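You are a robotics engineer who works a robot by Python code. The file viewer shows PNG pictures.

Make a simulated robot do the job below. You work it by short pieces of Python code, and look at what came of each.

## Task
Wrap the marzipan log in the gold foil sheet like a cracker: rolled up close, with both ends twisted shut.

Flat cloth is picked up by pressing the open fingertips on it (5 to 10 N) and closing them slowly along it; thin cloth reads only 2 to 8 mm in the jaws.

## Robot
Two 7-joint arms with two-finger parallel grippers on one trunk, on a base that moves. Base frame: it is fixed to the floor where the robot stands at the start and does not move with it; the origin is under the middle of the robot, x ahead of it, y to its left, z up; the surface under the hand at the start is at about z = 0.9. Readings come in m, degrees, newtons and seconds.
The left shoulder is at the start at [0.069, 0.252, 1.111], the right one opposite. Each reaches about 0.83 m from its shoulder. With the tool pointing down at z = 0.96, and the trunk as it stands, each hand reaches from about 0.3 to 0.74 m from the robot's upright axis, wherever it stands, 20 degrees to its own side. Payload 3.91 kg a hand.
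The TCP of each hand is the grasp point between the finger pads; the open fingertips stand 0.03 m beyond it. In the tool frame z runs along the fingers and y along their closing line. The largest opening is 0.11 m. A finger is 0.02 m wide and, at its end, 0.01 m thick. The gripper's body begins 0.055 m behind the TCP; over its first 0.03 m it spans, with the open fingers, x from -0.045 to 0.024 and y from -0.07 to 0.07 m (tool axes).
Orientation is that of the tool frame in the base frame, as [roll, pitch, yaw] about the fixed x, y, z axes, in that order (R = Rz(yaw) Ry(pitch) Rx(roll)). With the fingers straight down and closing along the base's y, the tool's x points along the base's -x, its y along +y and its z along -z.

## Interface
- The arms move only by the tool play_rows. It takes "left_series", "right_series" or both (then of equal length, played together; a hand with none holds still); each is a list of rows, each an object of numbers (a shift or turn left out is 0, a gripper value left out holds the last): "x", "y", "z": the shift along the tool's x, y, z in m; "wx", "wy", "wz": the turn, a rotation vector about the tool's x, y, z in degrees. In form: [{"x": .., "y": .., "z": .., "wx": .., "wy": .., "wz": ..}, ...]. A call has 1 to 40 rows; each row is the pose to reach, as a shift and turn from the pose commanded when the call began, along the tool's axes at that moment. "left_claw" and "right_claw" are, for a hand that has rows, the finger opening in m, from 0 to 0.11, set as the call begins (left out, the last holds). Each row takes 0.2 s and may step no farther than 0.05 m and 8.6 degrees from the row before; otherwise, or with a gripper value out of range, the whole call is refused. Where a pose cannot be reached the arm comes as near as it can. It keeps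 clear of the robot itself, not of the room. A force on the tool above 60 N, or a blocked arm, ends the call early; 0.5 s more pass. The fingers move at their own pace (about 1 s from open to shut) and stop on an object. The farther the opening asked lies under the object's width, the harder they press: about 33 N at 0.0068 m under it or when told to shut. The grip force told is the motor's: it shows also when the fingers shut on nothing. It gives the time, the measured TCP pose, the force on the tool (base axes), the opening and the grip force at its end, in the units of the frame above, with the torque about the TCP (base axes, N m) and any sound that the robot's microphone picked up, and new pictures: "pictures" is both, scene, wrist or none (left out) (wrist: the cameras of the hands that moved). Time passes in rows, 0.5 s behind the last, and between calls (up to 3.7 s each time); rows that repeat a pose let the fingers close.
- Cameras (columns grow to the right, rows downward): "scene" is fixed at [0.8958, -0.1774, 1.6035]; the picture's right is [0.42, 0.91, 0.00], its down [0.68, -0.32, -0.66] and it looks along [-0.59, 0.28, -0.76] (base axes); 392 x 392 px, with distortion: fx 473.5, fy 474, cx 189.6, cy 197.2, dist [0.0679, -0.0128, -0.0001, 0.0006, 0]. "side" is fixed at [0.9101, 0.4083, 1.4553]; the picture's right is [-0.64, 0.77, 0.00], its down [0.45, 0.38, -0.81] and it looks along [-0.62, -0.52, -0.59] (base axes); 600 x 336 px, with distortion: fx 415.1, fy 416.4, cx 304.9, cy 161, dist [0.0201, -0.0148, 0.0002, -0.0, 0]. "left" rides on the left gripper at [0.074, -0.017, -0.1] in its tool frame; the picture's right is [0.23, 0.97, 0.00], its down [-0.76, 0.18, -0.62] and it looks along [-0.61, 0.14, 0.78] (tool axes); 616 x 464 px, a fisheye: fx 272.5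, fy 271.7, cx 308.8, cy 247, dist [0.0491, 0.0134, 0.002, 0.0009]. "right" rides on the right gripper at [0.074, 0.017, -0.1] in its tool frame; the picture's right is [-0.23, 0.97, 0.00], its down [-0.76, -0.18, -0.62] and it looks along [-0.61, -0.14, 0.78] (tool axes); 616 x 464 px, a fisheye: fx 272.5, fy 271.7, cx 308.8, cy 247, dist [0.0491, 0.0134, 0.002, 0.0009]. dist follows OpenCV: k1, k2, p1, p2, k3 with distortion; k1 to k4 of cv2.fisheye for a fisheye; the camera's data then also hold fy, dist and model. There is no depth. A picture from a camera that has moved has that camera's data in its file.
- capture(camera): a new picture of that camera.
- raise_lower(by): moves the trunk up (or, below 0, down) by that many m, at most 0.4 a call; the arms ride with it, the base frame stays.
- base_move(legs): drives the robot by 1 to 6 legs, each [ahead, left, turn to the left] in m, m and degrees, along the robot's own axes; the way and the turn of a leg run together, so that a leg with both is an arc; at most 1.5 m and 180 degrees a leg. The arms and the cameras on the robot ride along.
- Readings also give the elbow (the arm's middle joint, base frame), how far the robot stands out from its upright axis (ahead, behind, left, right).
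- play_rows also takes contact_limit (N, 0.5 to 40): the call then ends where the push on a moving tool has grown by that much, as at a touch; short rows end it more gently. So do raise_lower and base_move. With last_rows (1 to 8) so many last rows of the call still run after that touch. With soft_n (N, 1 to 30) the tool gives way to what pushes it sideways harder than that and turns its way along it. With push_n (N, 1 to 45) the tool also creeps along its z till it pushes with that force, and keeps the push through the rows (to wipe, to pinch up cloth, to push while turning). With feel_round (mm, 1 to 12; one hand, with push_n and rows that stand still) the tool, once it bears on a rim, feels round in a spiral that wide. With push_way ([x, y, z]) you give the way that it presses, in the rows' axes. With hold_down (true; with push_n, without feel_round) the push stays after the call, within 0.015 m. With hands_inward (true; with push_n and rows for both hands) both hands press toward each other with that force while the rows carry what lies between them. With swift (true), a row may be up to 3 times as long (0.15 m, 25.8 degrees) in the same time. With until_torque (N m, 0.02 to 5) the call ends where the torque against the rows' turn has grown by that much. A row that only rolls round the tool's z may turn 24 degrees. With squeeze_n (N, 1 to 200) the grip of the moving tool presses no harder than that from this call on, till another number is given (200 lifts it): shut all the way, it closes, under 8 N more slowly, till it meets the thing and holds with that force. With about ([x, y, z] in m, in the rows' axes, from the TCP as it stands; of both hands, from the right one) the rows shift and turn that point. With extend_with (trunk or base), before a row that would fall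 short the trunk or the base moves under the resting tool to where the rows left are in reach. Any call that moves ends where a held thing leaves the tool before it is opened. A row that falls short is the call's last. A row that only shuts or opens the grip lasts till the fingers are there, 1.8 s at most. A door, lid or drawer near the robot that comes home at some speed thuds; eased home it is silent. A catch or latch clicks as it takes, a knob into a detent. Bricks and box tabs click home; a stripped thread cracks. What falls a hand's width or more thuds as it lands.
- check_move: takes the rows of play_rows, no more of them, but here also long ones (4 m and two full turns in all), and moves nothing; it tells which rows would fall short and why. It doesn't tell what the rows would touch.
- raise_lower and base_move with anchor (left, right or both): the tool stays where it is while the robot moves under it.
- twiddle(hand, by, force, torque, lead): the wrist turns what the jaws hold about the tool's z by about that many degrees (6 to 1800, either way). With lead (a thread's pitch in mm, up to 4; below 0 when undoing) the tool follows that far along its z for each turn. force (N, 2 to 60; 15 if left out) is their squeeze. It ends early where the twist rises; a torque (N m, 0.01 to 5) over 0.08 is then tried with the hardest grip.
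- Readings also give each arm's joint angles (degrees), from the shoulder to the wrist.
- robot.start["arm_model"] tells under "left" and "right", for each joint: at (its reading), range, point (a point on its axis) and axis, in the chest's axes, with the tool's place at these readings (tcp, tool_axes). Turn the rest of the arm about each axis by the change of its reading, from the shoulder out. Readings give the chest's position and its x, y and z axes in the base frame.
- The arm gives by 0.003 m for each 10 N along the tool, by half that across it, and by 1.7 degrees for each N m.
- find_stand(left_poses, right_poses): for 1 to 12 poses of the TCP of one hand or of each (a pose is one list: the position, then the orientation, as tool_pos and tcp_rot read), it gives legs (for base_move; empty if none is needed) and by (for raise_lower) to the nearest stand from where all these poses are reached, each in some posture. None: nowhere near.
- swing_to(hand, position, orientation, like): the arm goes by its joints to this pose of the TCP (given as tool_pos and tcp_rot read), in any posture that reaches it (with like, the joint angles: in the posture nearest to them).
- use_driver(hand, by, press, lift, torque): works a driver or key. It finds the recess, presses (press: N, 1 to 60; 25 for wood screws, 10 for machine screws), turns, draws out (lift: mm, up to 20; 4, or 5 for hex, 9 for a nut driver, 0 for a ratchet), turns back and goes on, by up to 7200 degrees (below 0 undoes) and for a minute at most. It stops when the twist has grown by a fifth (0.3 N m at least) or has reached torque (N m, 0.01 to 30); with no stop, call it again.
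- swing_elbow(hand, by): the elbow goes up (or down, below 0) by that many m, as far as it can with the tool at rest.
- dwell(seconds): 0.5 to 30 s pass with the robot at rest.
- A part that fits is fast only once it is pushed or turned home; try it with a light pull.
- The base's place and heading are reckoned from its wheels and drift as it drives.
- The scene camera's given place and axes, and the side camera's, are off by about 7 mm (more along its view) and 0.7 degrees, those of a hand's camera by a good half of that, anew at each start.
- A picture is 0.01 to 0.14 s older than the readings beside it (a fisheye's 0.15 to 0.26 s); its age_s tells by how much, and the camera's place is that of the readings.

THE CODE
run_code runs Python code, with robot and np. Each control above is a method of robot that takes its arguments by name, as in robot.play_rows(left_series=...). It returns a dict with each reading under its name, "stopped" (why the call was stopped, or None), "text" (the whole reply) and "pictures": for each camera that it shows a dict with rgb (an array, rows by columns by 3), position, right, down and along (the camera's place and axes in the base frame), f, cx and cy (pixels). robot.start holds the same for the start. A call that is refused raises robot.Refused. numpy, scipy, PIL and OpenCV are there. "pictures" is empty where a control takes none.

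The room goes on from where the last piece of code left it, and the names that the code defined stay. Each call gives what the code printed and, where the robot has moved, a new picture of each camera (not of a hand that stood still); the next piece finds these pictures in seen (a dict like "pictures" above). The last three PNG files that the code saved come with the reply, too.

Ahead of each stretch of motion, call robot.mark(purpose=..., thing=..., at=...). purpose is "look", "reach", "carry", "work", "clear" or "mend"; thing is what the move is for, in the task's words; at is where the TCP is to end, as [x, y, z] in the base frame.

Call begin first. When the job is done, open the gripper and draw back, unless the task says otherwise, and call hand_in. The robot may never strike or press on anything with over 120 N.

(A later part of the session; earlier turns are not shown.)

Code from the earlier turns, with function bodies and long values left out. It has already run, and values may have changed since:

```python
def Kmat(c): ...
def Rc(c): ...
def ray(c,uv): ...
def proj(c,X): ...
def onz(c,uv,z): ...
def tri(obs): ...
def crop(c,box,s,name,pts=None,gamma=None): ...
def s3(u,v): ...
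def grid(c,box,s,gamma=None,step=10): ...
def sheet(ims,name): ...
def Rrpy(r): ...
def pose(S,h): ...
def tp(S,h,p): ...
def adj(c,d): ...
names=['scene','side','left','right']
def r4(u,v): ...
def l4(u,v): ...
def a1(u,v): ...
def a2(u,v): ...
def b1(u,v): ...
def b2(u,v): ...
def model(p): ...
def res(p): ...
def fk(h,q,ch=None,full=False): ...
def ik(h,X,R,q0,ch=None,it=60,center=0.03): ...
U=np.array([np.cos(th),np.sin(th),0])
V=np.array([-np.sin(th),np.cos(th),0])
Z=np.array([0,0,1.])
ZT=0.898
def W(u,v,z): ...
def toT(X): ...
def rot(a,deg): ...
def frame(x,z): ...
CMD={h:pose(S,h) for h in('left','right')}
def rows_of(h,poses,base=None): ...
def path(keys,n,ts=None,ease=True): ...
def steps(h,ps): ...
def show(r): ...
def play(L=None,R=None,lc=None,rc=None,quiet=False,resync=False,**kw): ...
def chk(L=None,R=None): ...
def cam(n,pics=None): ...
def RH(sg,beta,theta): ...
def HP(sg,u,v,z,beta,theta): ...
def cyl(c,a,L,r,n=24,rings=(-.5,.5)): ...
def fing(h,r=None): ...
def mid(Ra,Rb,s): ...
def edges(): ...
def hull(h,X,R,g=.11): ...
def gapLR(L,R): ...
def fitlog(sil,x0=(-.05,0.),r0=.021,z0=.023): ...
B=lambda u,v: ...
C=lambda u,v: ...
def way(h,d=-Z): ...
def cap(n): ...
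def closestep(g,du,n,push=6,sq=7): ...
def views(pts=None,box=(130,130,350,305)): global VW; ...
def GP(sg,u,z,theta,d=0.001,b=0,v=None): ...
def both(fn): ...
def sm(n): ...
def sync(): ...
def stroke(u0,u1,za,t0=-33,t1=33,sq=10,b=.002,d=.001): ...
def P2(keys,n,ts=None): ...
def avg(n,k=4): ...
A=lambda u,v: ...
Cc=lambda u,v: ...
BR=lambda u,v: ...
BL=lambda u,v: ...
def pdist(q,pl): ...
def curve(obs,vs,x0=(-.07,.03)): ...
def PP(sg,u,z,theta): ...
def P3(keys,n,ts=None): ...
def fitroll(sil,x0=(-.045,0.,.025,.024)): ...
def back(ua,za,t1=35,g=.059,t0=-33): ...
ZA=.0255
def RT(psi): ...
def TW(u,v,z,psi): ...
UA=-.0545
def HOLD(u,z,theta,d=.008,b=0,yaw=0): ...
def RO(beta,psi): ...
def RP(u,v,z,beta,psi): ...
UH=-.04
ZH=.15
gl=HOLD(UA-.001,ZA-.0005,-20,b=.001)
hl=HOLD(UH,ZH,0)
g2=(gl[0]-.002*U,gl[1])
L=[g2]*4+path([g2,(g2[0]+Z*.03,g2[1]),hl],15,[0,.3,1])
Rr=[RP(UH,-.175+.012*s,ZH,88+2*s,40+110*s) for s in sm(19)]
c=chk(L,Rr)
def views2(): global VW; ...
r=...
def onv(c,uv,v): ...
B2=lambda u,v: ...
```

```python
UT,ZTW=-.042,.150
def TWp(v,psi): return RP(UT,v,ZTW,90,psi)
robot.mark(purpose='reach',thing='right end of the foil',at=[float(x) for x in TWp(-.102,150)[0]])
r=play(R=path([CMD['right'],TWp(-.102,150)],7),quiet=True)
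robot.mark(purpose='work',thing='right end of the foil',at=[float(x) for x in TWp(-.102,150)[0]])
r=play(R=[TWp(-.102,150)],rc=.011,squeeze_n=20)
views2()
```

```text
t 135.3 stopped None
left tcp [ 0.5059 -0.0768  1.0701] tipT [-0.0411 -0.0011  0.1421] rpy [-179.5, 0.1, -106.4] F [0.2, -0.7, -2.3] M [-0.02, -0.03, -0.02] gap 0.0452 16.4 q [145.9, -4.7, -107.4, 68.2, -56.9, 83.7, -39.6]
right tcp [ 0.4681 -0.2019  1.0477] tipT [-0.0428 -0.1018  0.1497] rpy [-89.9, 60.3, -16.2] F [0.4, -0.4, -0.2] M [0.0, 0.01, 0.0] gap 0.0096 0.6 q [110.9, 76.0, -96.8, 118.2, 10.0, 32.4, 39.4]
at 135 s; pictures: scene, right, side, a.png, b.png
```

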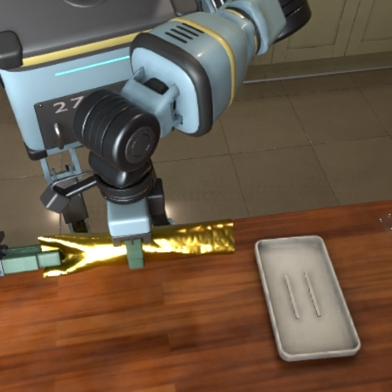

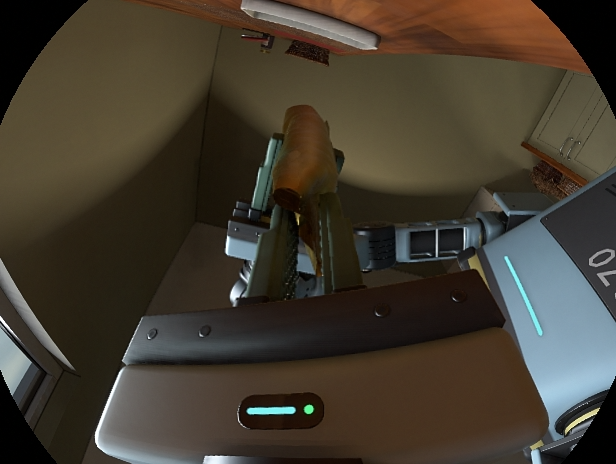

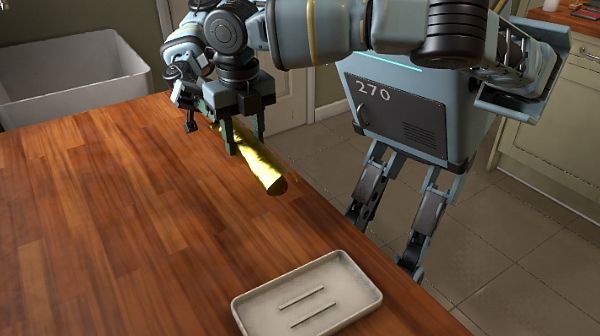

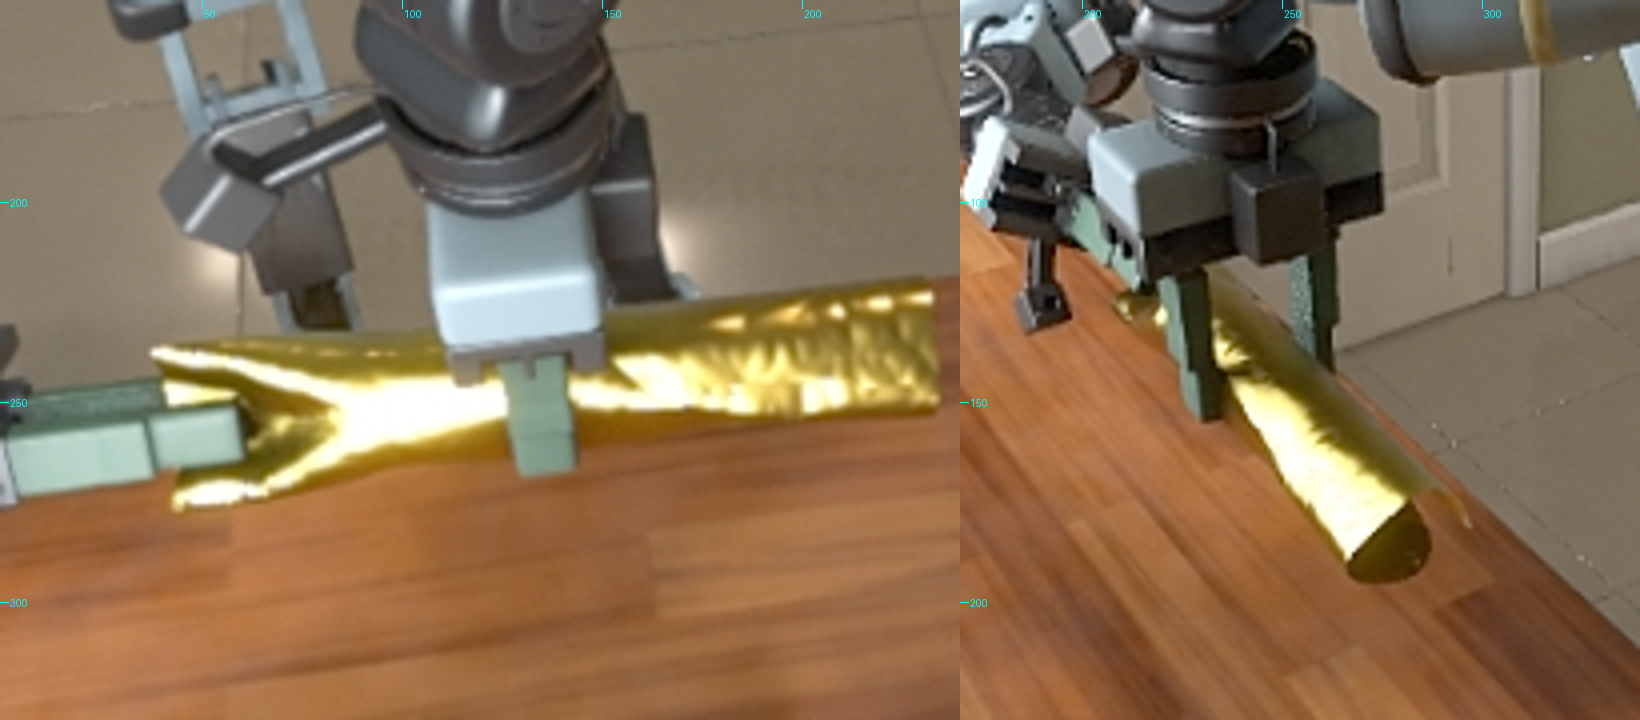

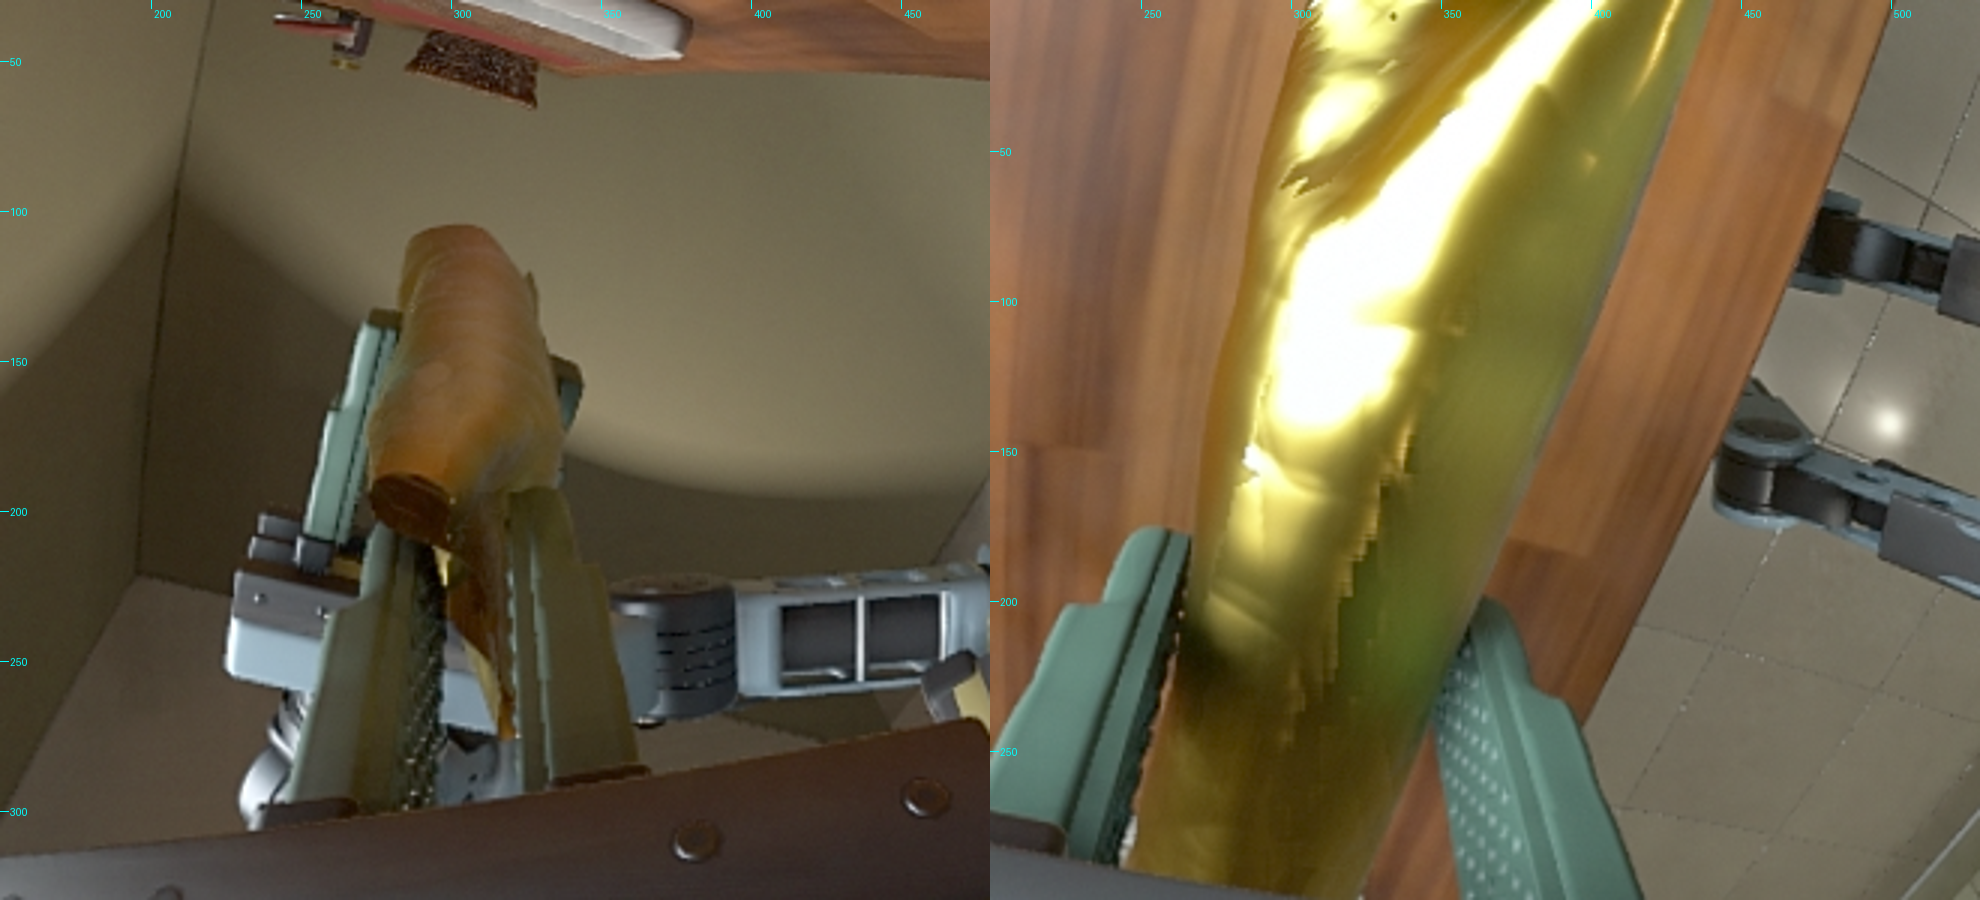

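```python
r=play(R=[TWp(-.102,150)]*2+[TWp(-.102,150+90*s) for s in sm(7)],rc=.08,quiet=True)
r=play(R=[TWp(-.102,240)],rc=0,squeeze_n=20)
print([l for l in r['text'].split('\n') if 'allow' in l])
views2()
```

```text
t 141.5 stopped None
left tcp [ 0.5059 -0.0768  1.07  ] tipT [-0.041  -0.0012  0.142 ] rpy [-179.4, -0.1, -106.5] F [-0.9, -2.6, -3.2] M [-0.06, 0.09, -0.01] gap 0.0452 16.5 q [146.3, -4.7, -107.1, 68.1, -56.7, 84.0, -39.7]
right tcp [ 0.4686 -0.2015  1.0474] tipT [-0.0427 -0.1013  0.1494] rpy [90.0, 29.8, 164.2] F [1.2, 2.2, -0.1] M [-0.03, -0.03, 0.01] gap 0.0022 32.5 q [127.9, 74.6, -115.5, 117.9, 18.7, 34.0, 122.1]
["right joints allow a turn about the tool's z of: [60.0, -360.0]"]
at 142 s; pictures: scene, right, side, a.png, b.png
```

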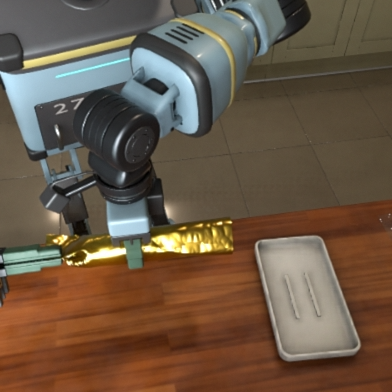

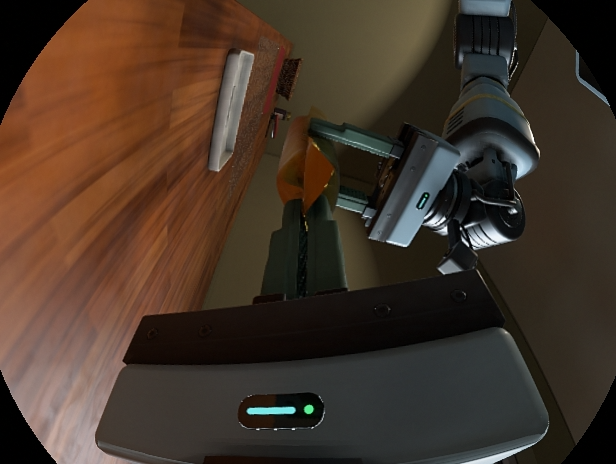

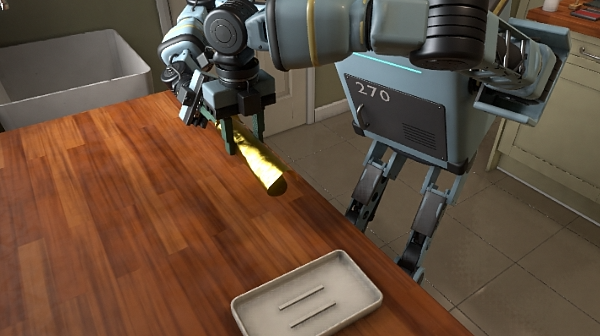

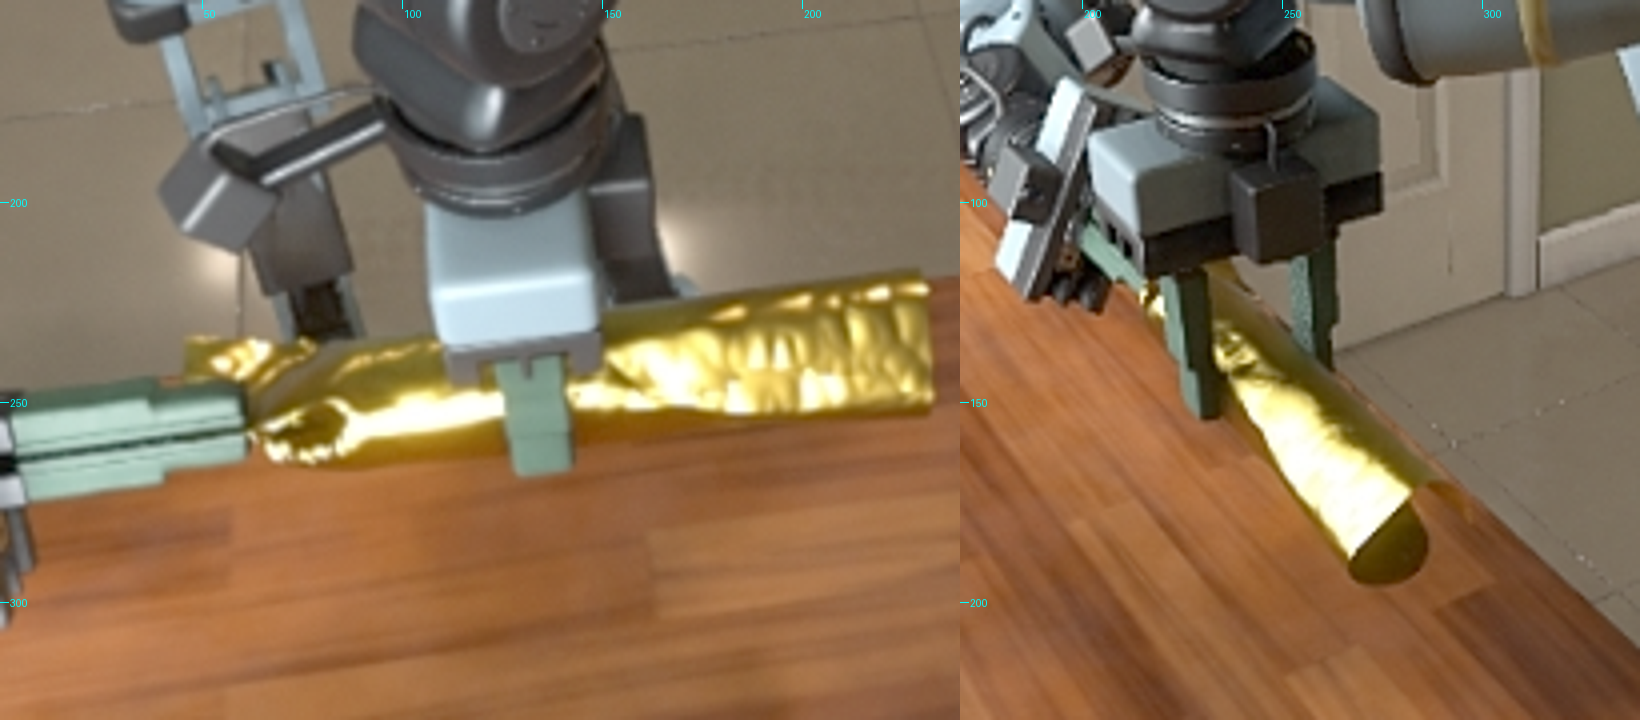

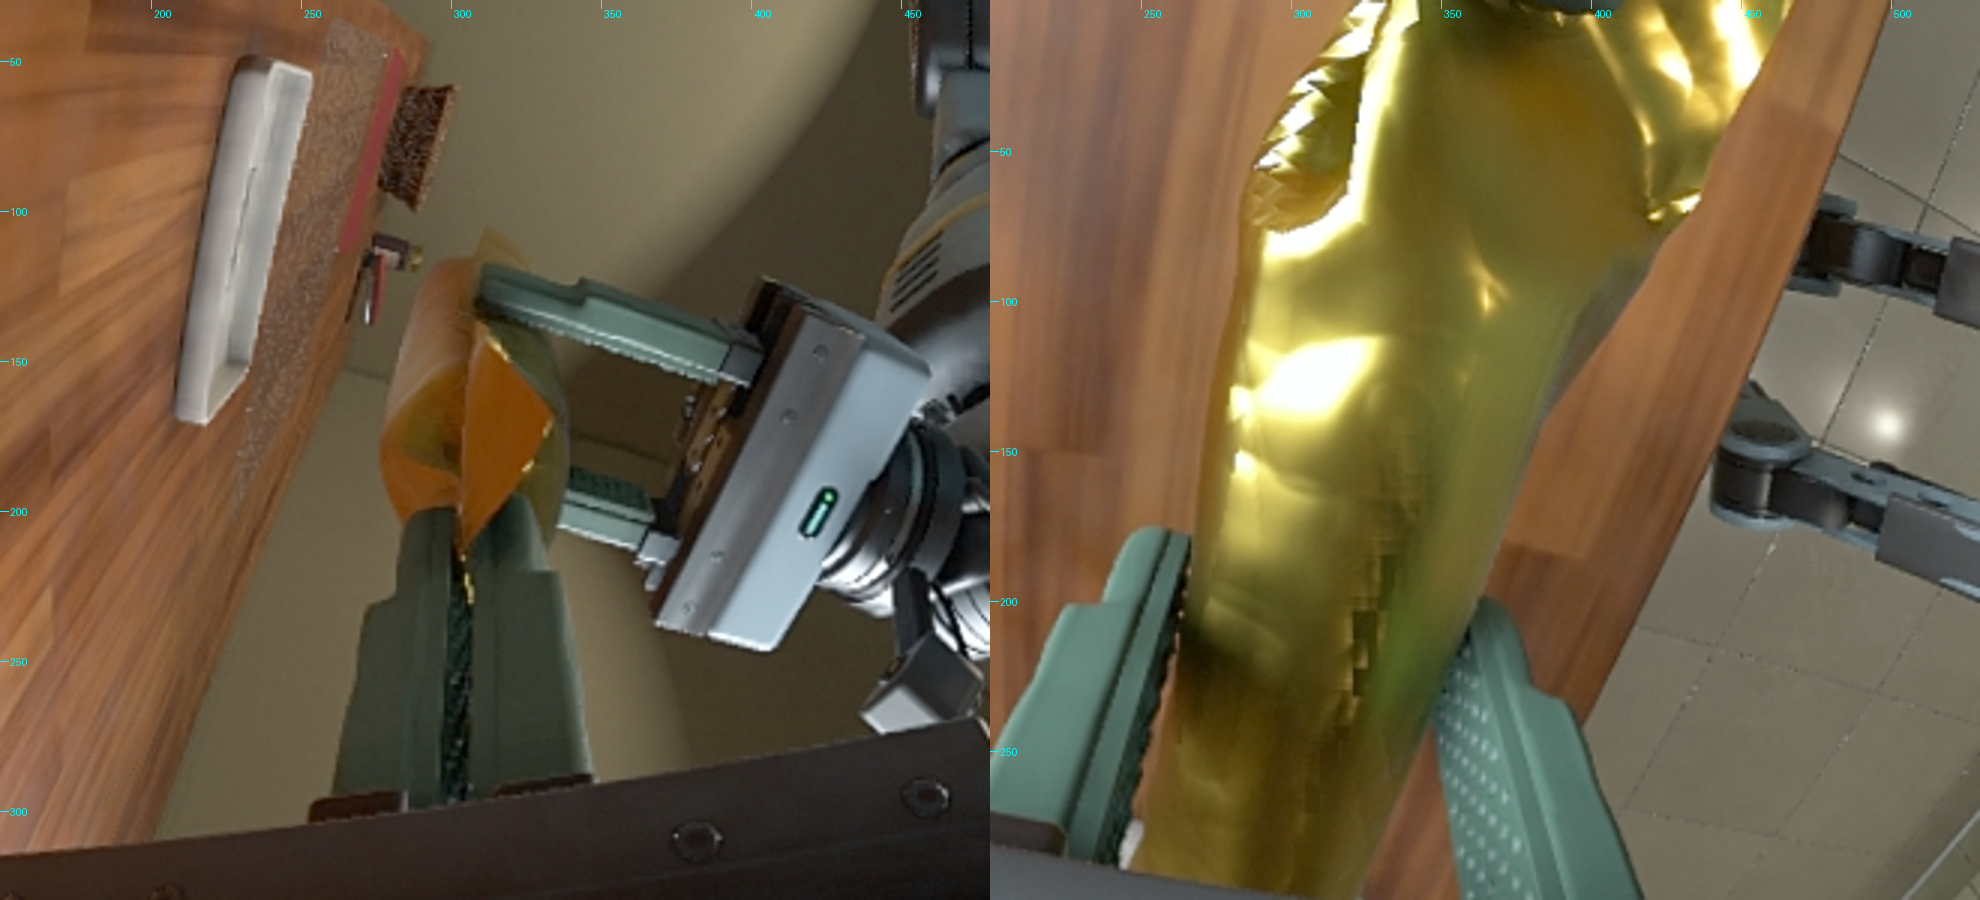

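```python
def frc(r):
    for h in('left','right'):
        F=np.array(r[h+'_contact_force']); M=np.array(r[h+'_moment']); print(h,'F uvz',np.round([F@U,F@V,F[2]],1),'M uvz',np.round([M@U,M@V,M[2]],2),r[h+'_finger_gap'],r[h+'_gripper_force'])
def twist(v0,v1,p0,p1,n,**kw):
    s=np.arange(1,n+1)/n; s=.7*s+.3*(3*s**2-2*s**3)
    r=play(R=[TWp(v0+(v1-v0)*x,p0+(p1-p0)*x) for x in s],**kw); frc(r); return r
r=twist(-.102,-.094,240,120,16)
views2()
```

```text
t 145.1 stopped None
left tcp [ 0.5061 -0.0766  1.0699] tipT [-0.0411 -0.001   0.1419] rpy [-179.8, -0.2, -106.4] F [-1.8, -1.4, -3.5] M [-0.07, 0.01, -0.05] gap 0.0452 16.9 q [146.3, -4.7, -107.0, 67.8, -56.5, 84.3, -39.8]
right tcp [ 0.4697 -0.1938  1.0465] tipT [-0.0436 -0.0936  0.1486] rpy [-89.8, 30.5, -16.1] F [2.2, 2.7, -0.3] M [0.03, 0.06, 0.0] gap 0.0022 20.1 q [107.8, 75.0, -92.4, 118.4, 8.3, 31.0, 11.4]
left F uvz [-1.3 -1.8 -3.5] M uvz [-0.07 -0.01 -0.05] 0.0452 16.9
right F uvz [ 1.4  3.2 -0.3] M uvz [0.01 0.07 0.  ] 0.0022 20.1
at 145 s; pictures: scene, right, side, a.png, b.png
```

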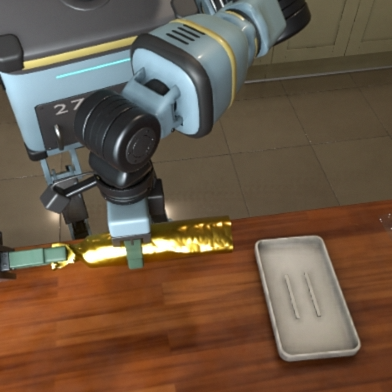

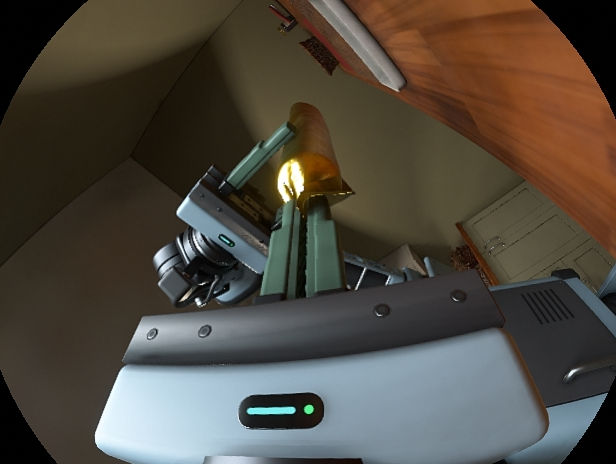

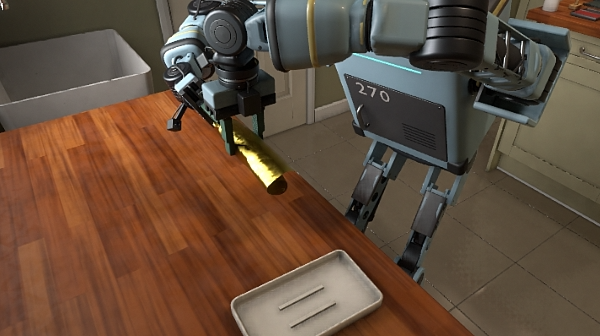

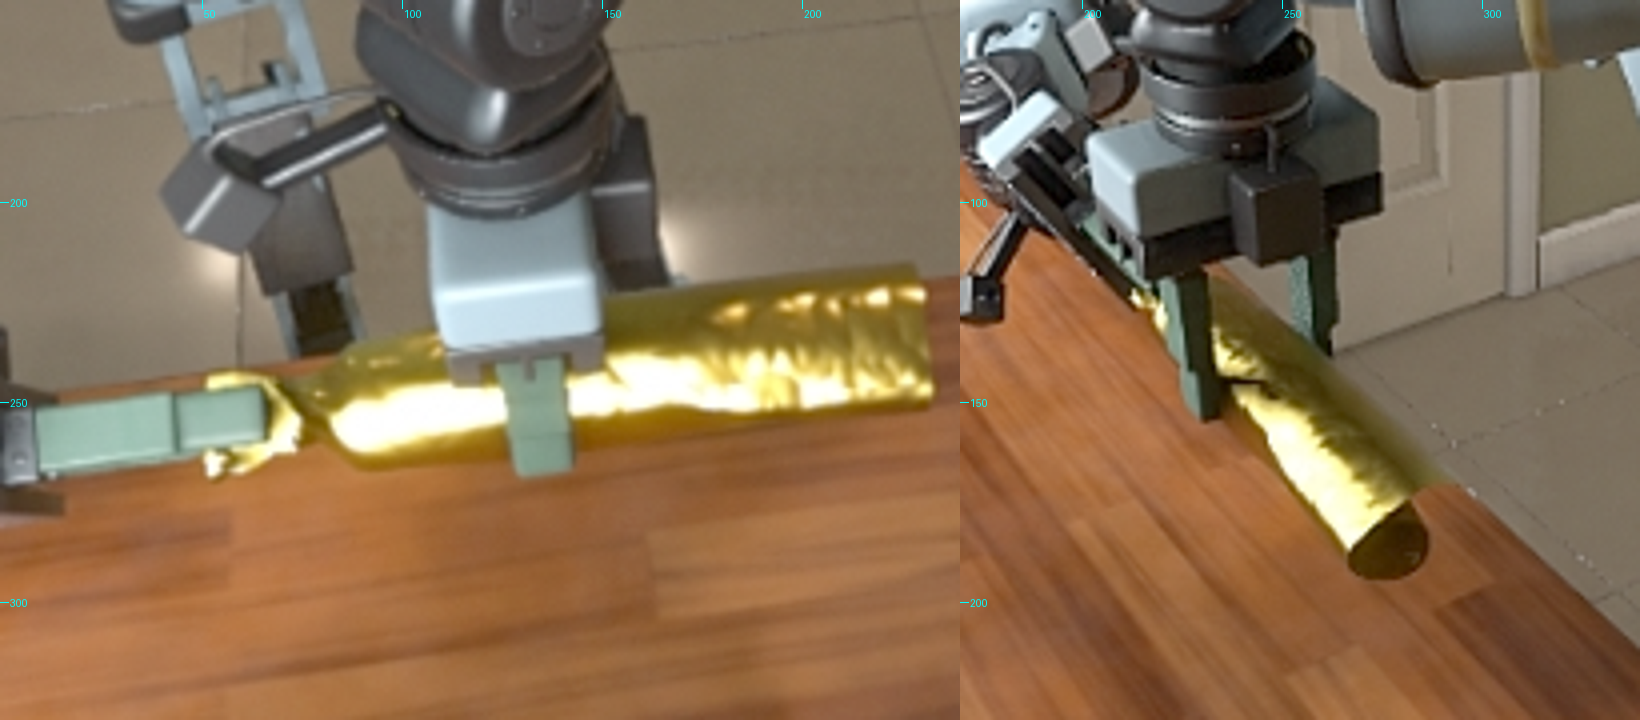

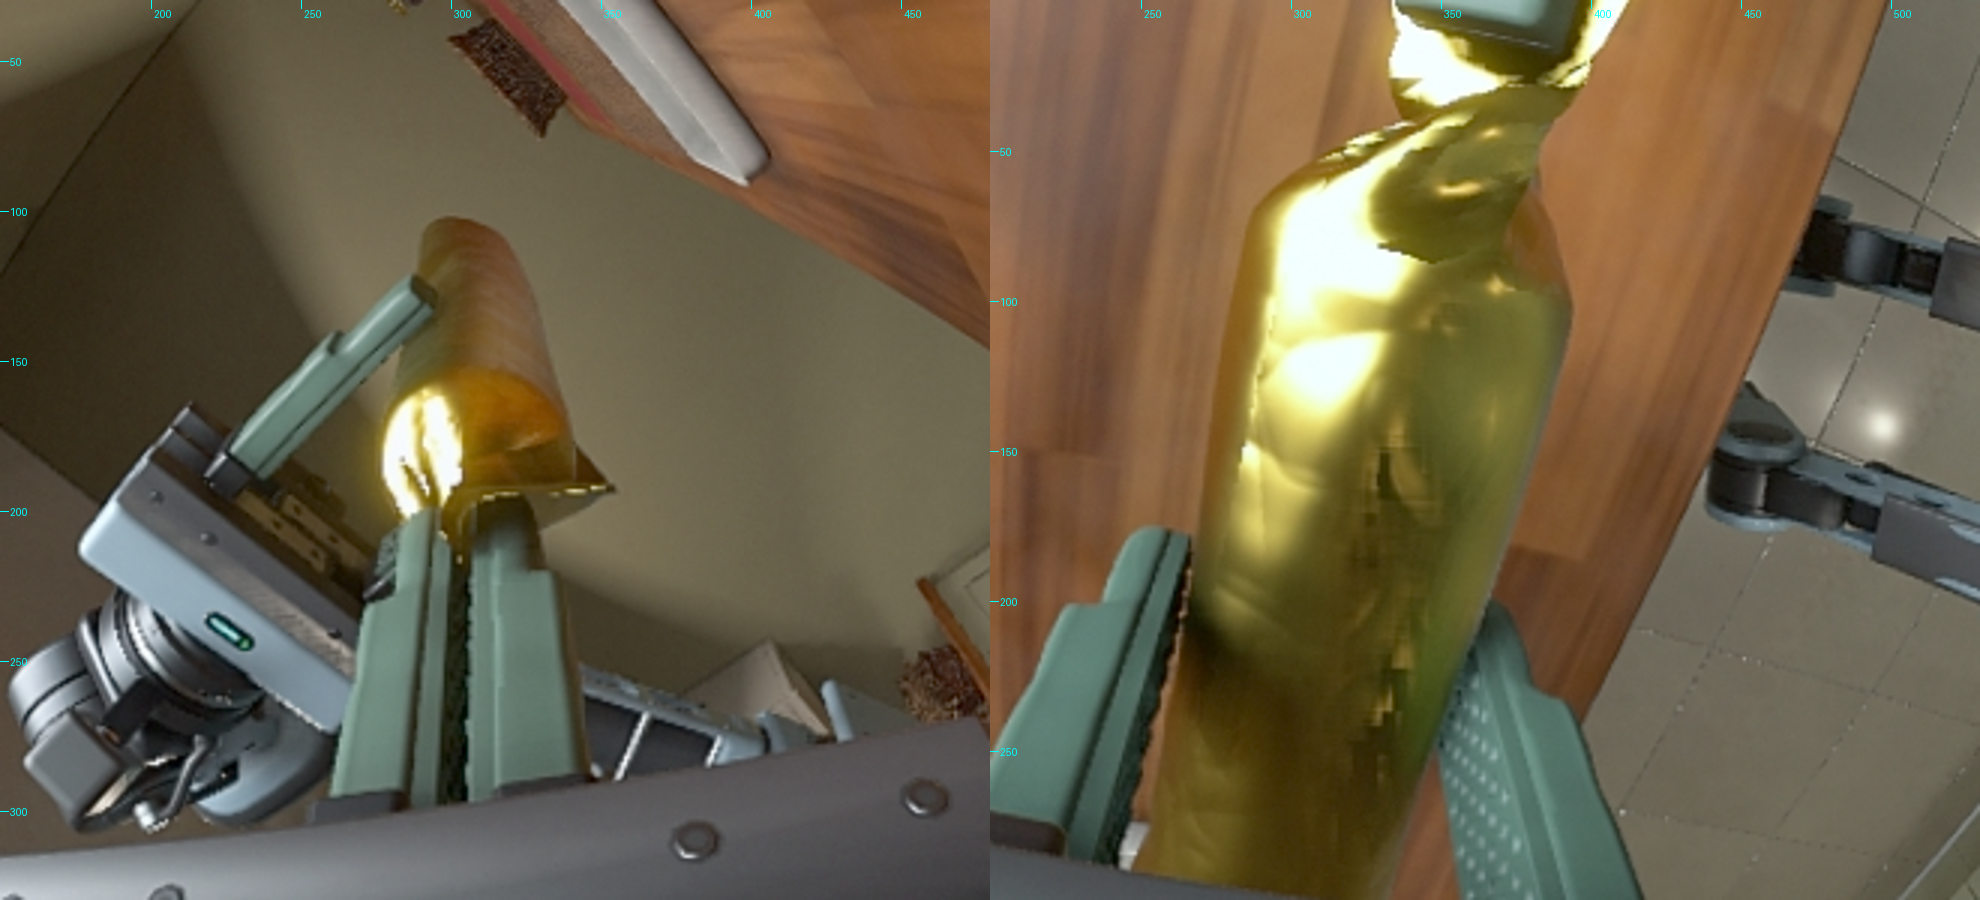

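```python
r=twist(-.094,-.087,120,0,16)
views2()
```

```text
t 148.8 stopped None
left tcp [ 0.5069 -0.0754  1.0699] tipT [-0.0407  0.0003  0.1419] rpy [-179.9, -0.3, -106.4] F [-1.7, -1.1, -2.5] M [-0.05, 0.0, -0.02] gap 0.0452 16.2 q [146.3, -4.6, -107.0, 67.8, -56.5, 84.3, -39.8]
right tcp [ 0.472  -0.187   1.0468] tipT [-0.0432 -0.0864  0.1487] rpy [-131.4, -89.7, 25.2] F [0.8, 0.7, 0.0] M [0.03, 0.05, 0.01] gap 0.0021 20.0 q [85.6, 72.8, -66.4, 118.3, -8.1, 30.1, -94.1]
left F uvz [-1.3 -1.5 -2.5] M uvz [-0.05 -0.01 -0.02] 0.0452 16.2
right F uvz [0.6 0.9 0. ] M uvz [0.01 0.06 0.01] 0.0021 20.0
at 149 s; pictures: scene, right, side, a.png, b.png
```

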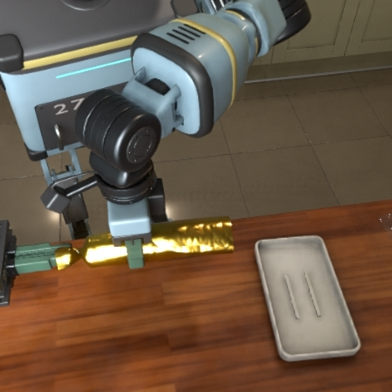

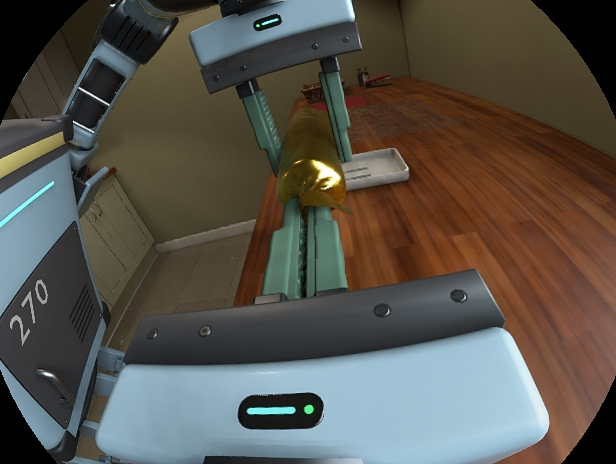

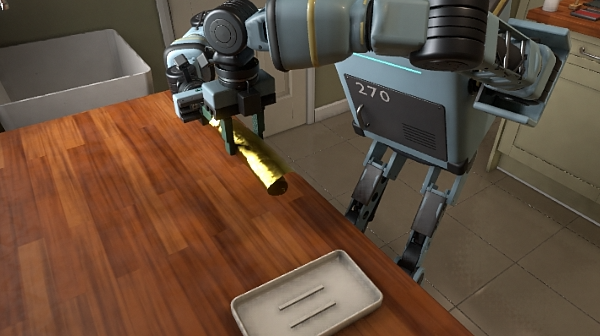

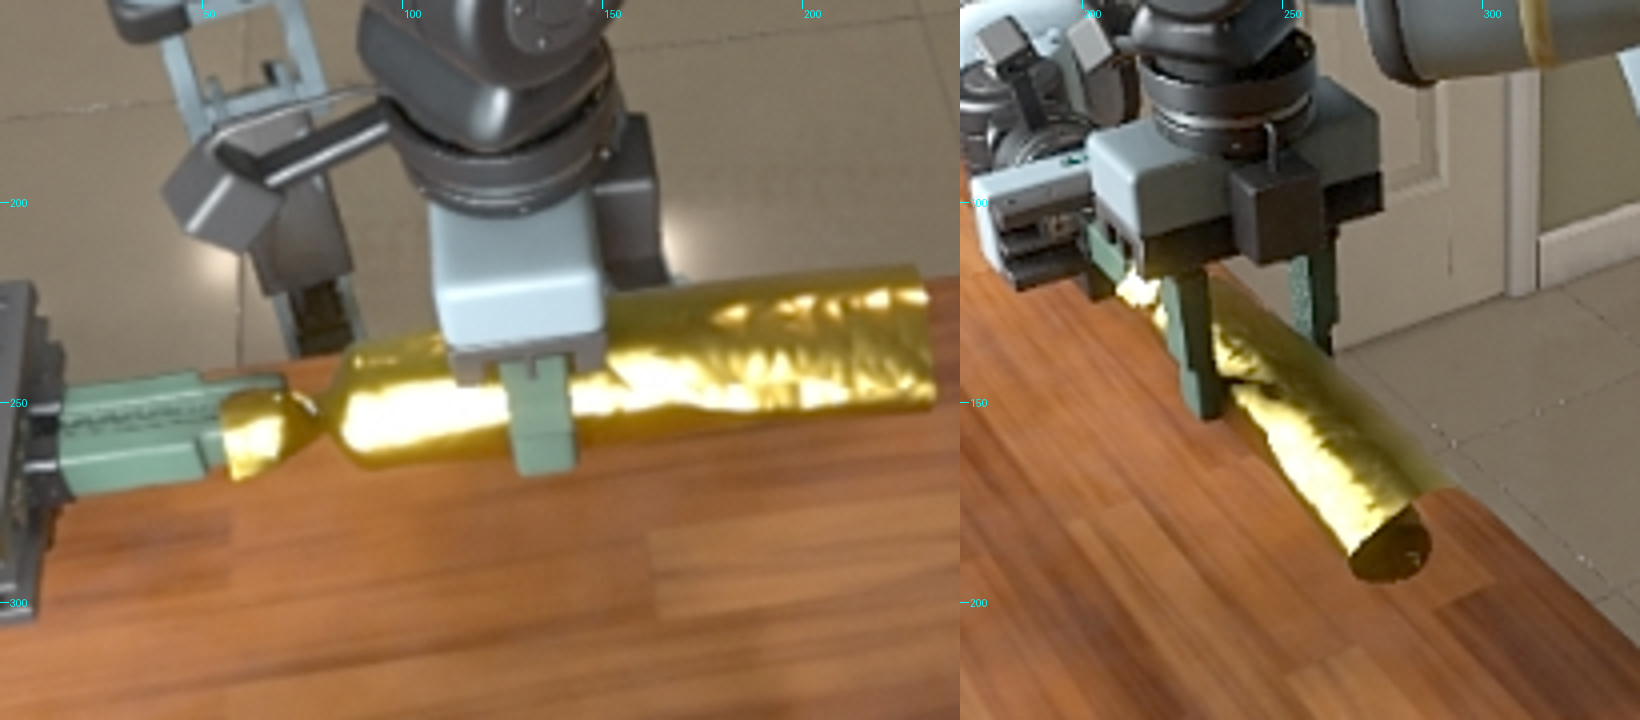

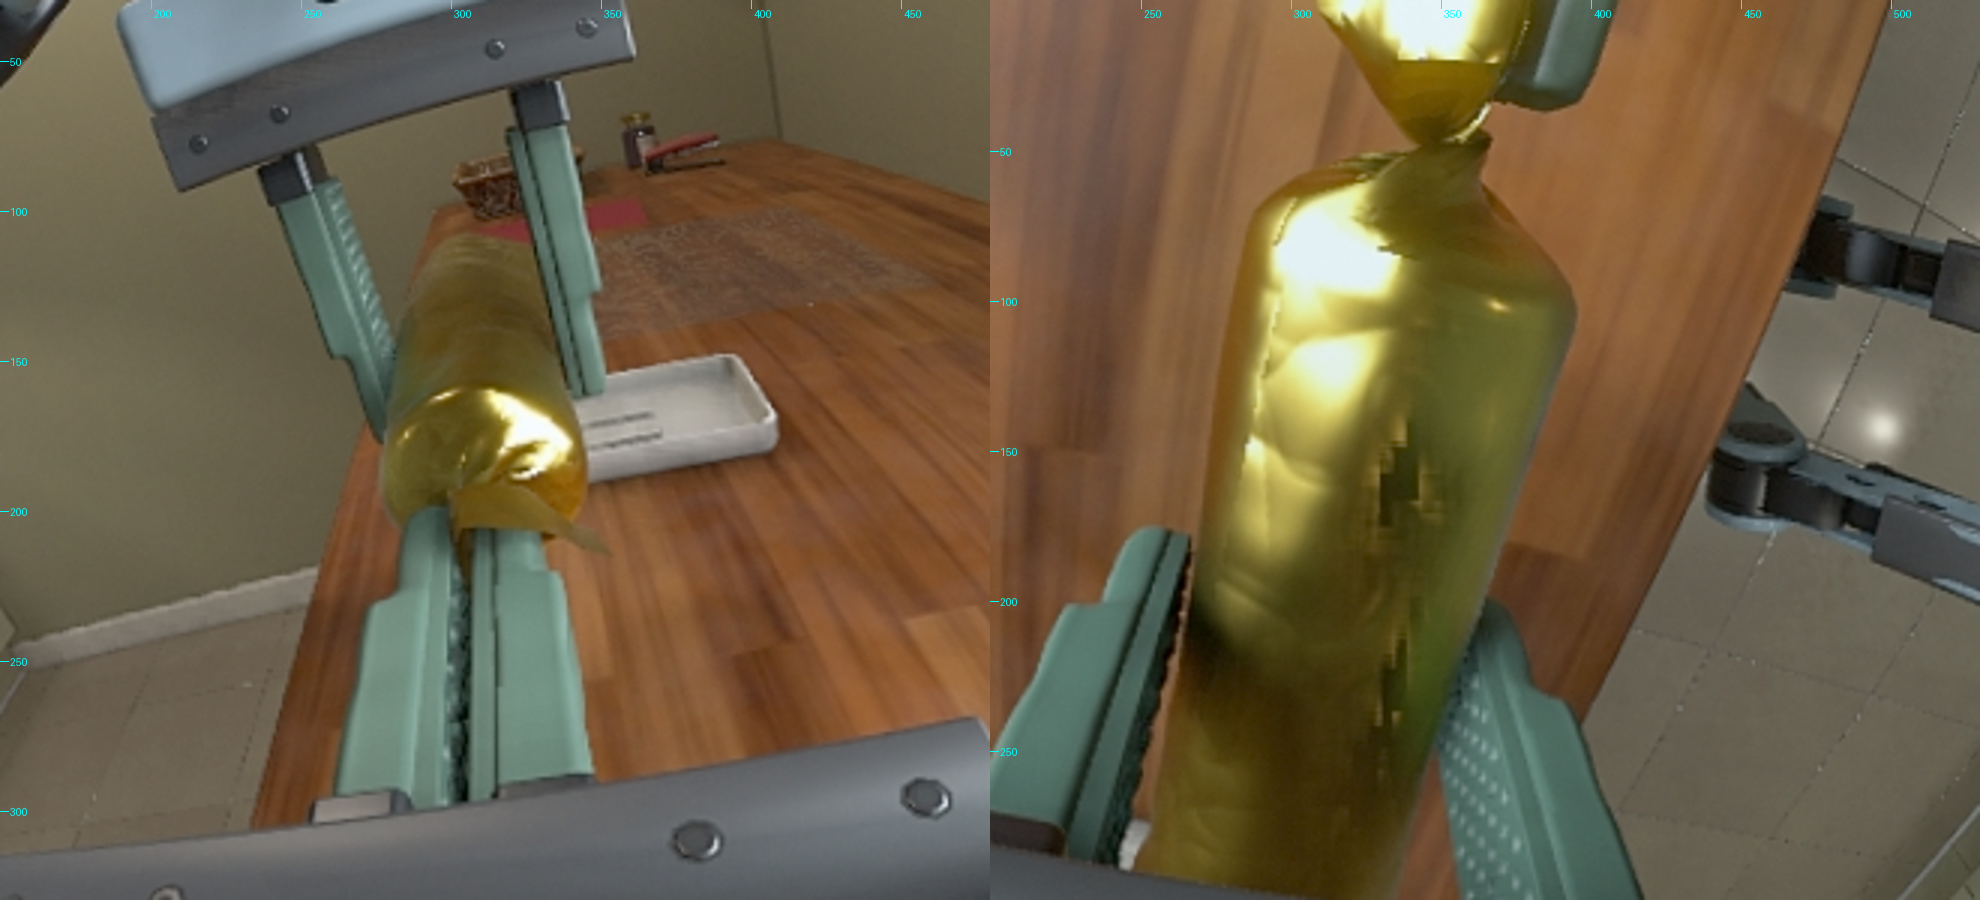

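```python
c=chk(R=[TWp(-.087+.004*i/16,-120*i/16) for i in range(1,17)])
r=twist(-.087,-.0845,0,-70,10)
views2()
```

```text
every row is in reach
t 151.2 stopped None
left tcp [ 0.5069 -0.0755  1.0694] tipT [-0.0407  0.0002  0.1414] rpy [-179.9, -0.3, -106.4] F [-1.2, -1.0, -3.1] M [-0.07, 0.01, -0.05] gap 0.0452 16.0 q [146.0, -4.6, -107.1, 67.9, -56.6, 84.1, -39.8]
right tcp [ 0.4743 -0.1863  1.0455] tipT [-0.0413 -0.0851  0.1475] rpy [89.9, -20.2, 164.0] F [1.0, 1.6, -0.2] M [-0.03, 0.06, -0.01] gap 0.0021 20.3 q [70.1, 69.0, -48.3, 118.0, -21.3, 31.7, -153.0]
left F uvz [-0.9 -1.3 -3.1] M uvz [-0.07 -0.01 -0.05] 0.0452 16.0
right F uvz [ 0.5  1.8 -0.2] M uvz [-0.05  0.05 -0.01] 0.0021 20.3
at 151 s; pictures: scene, right, side, a.png, b.png
```

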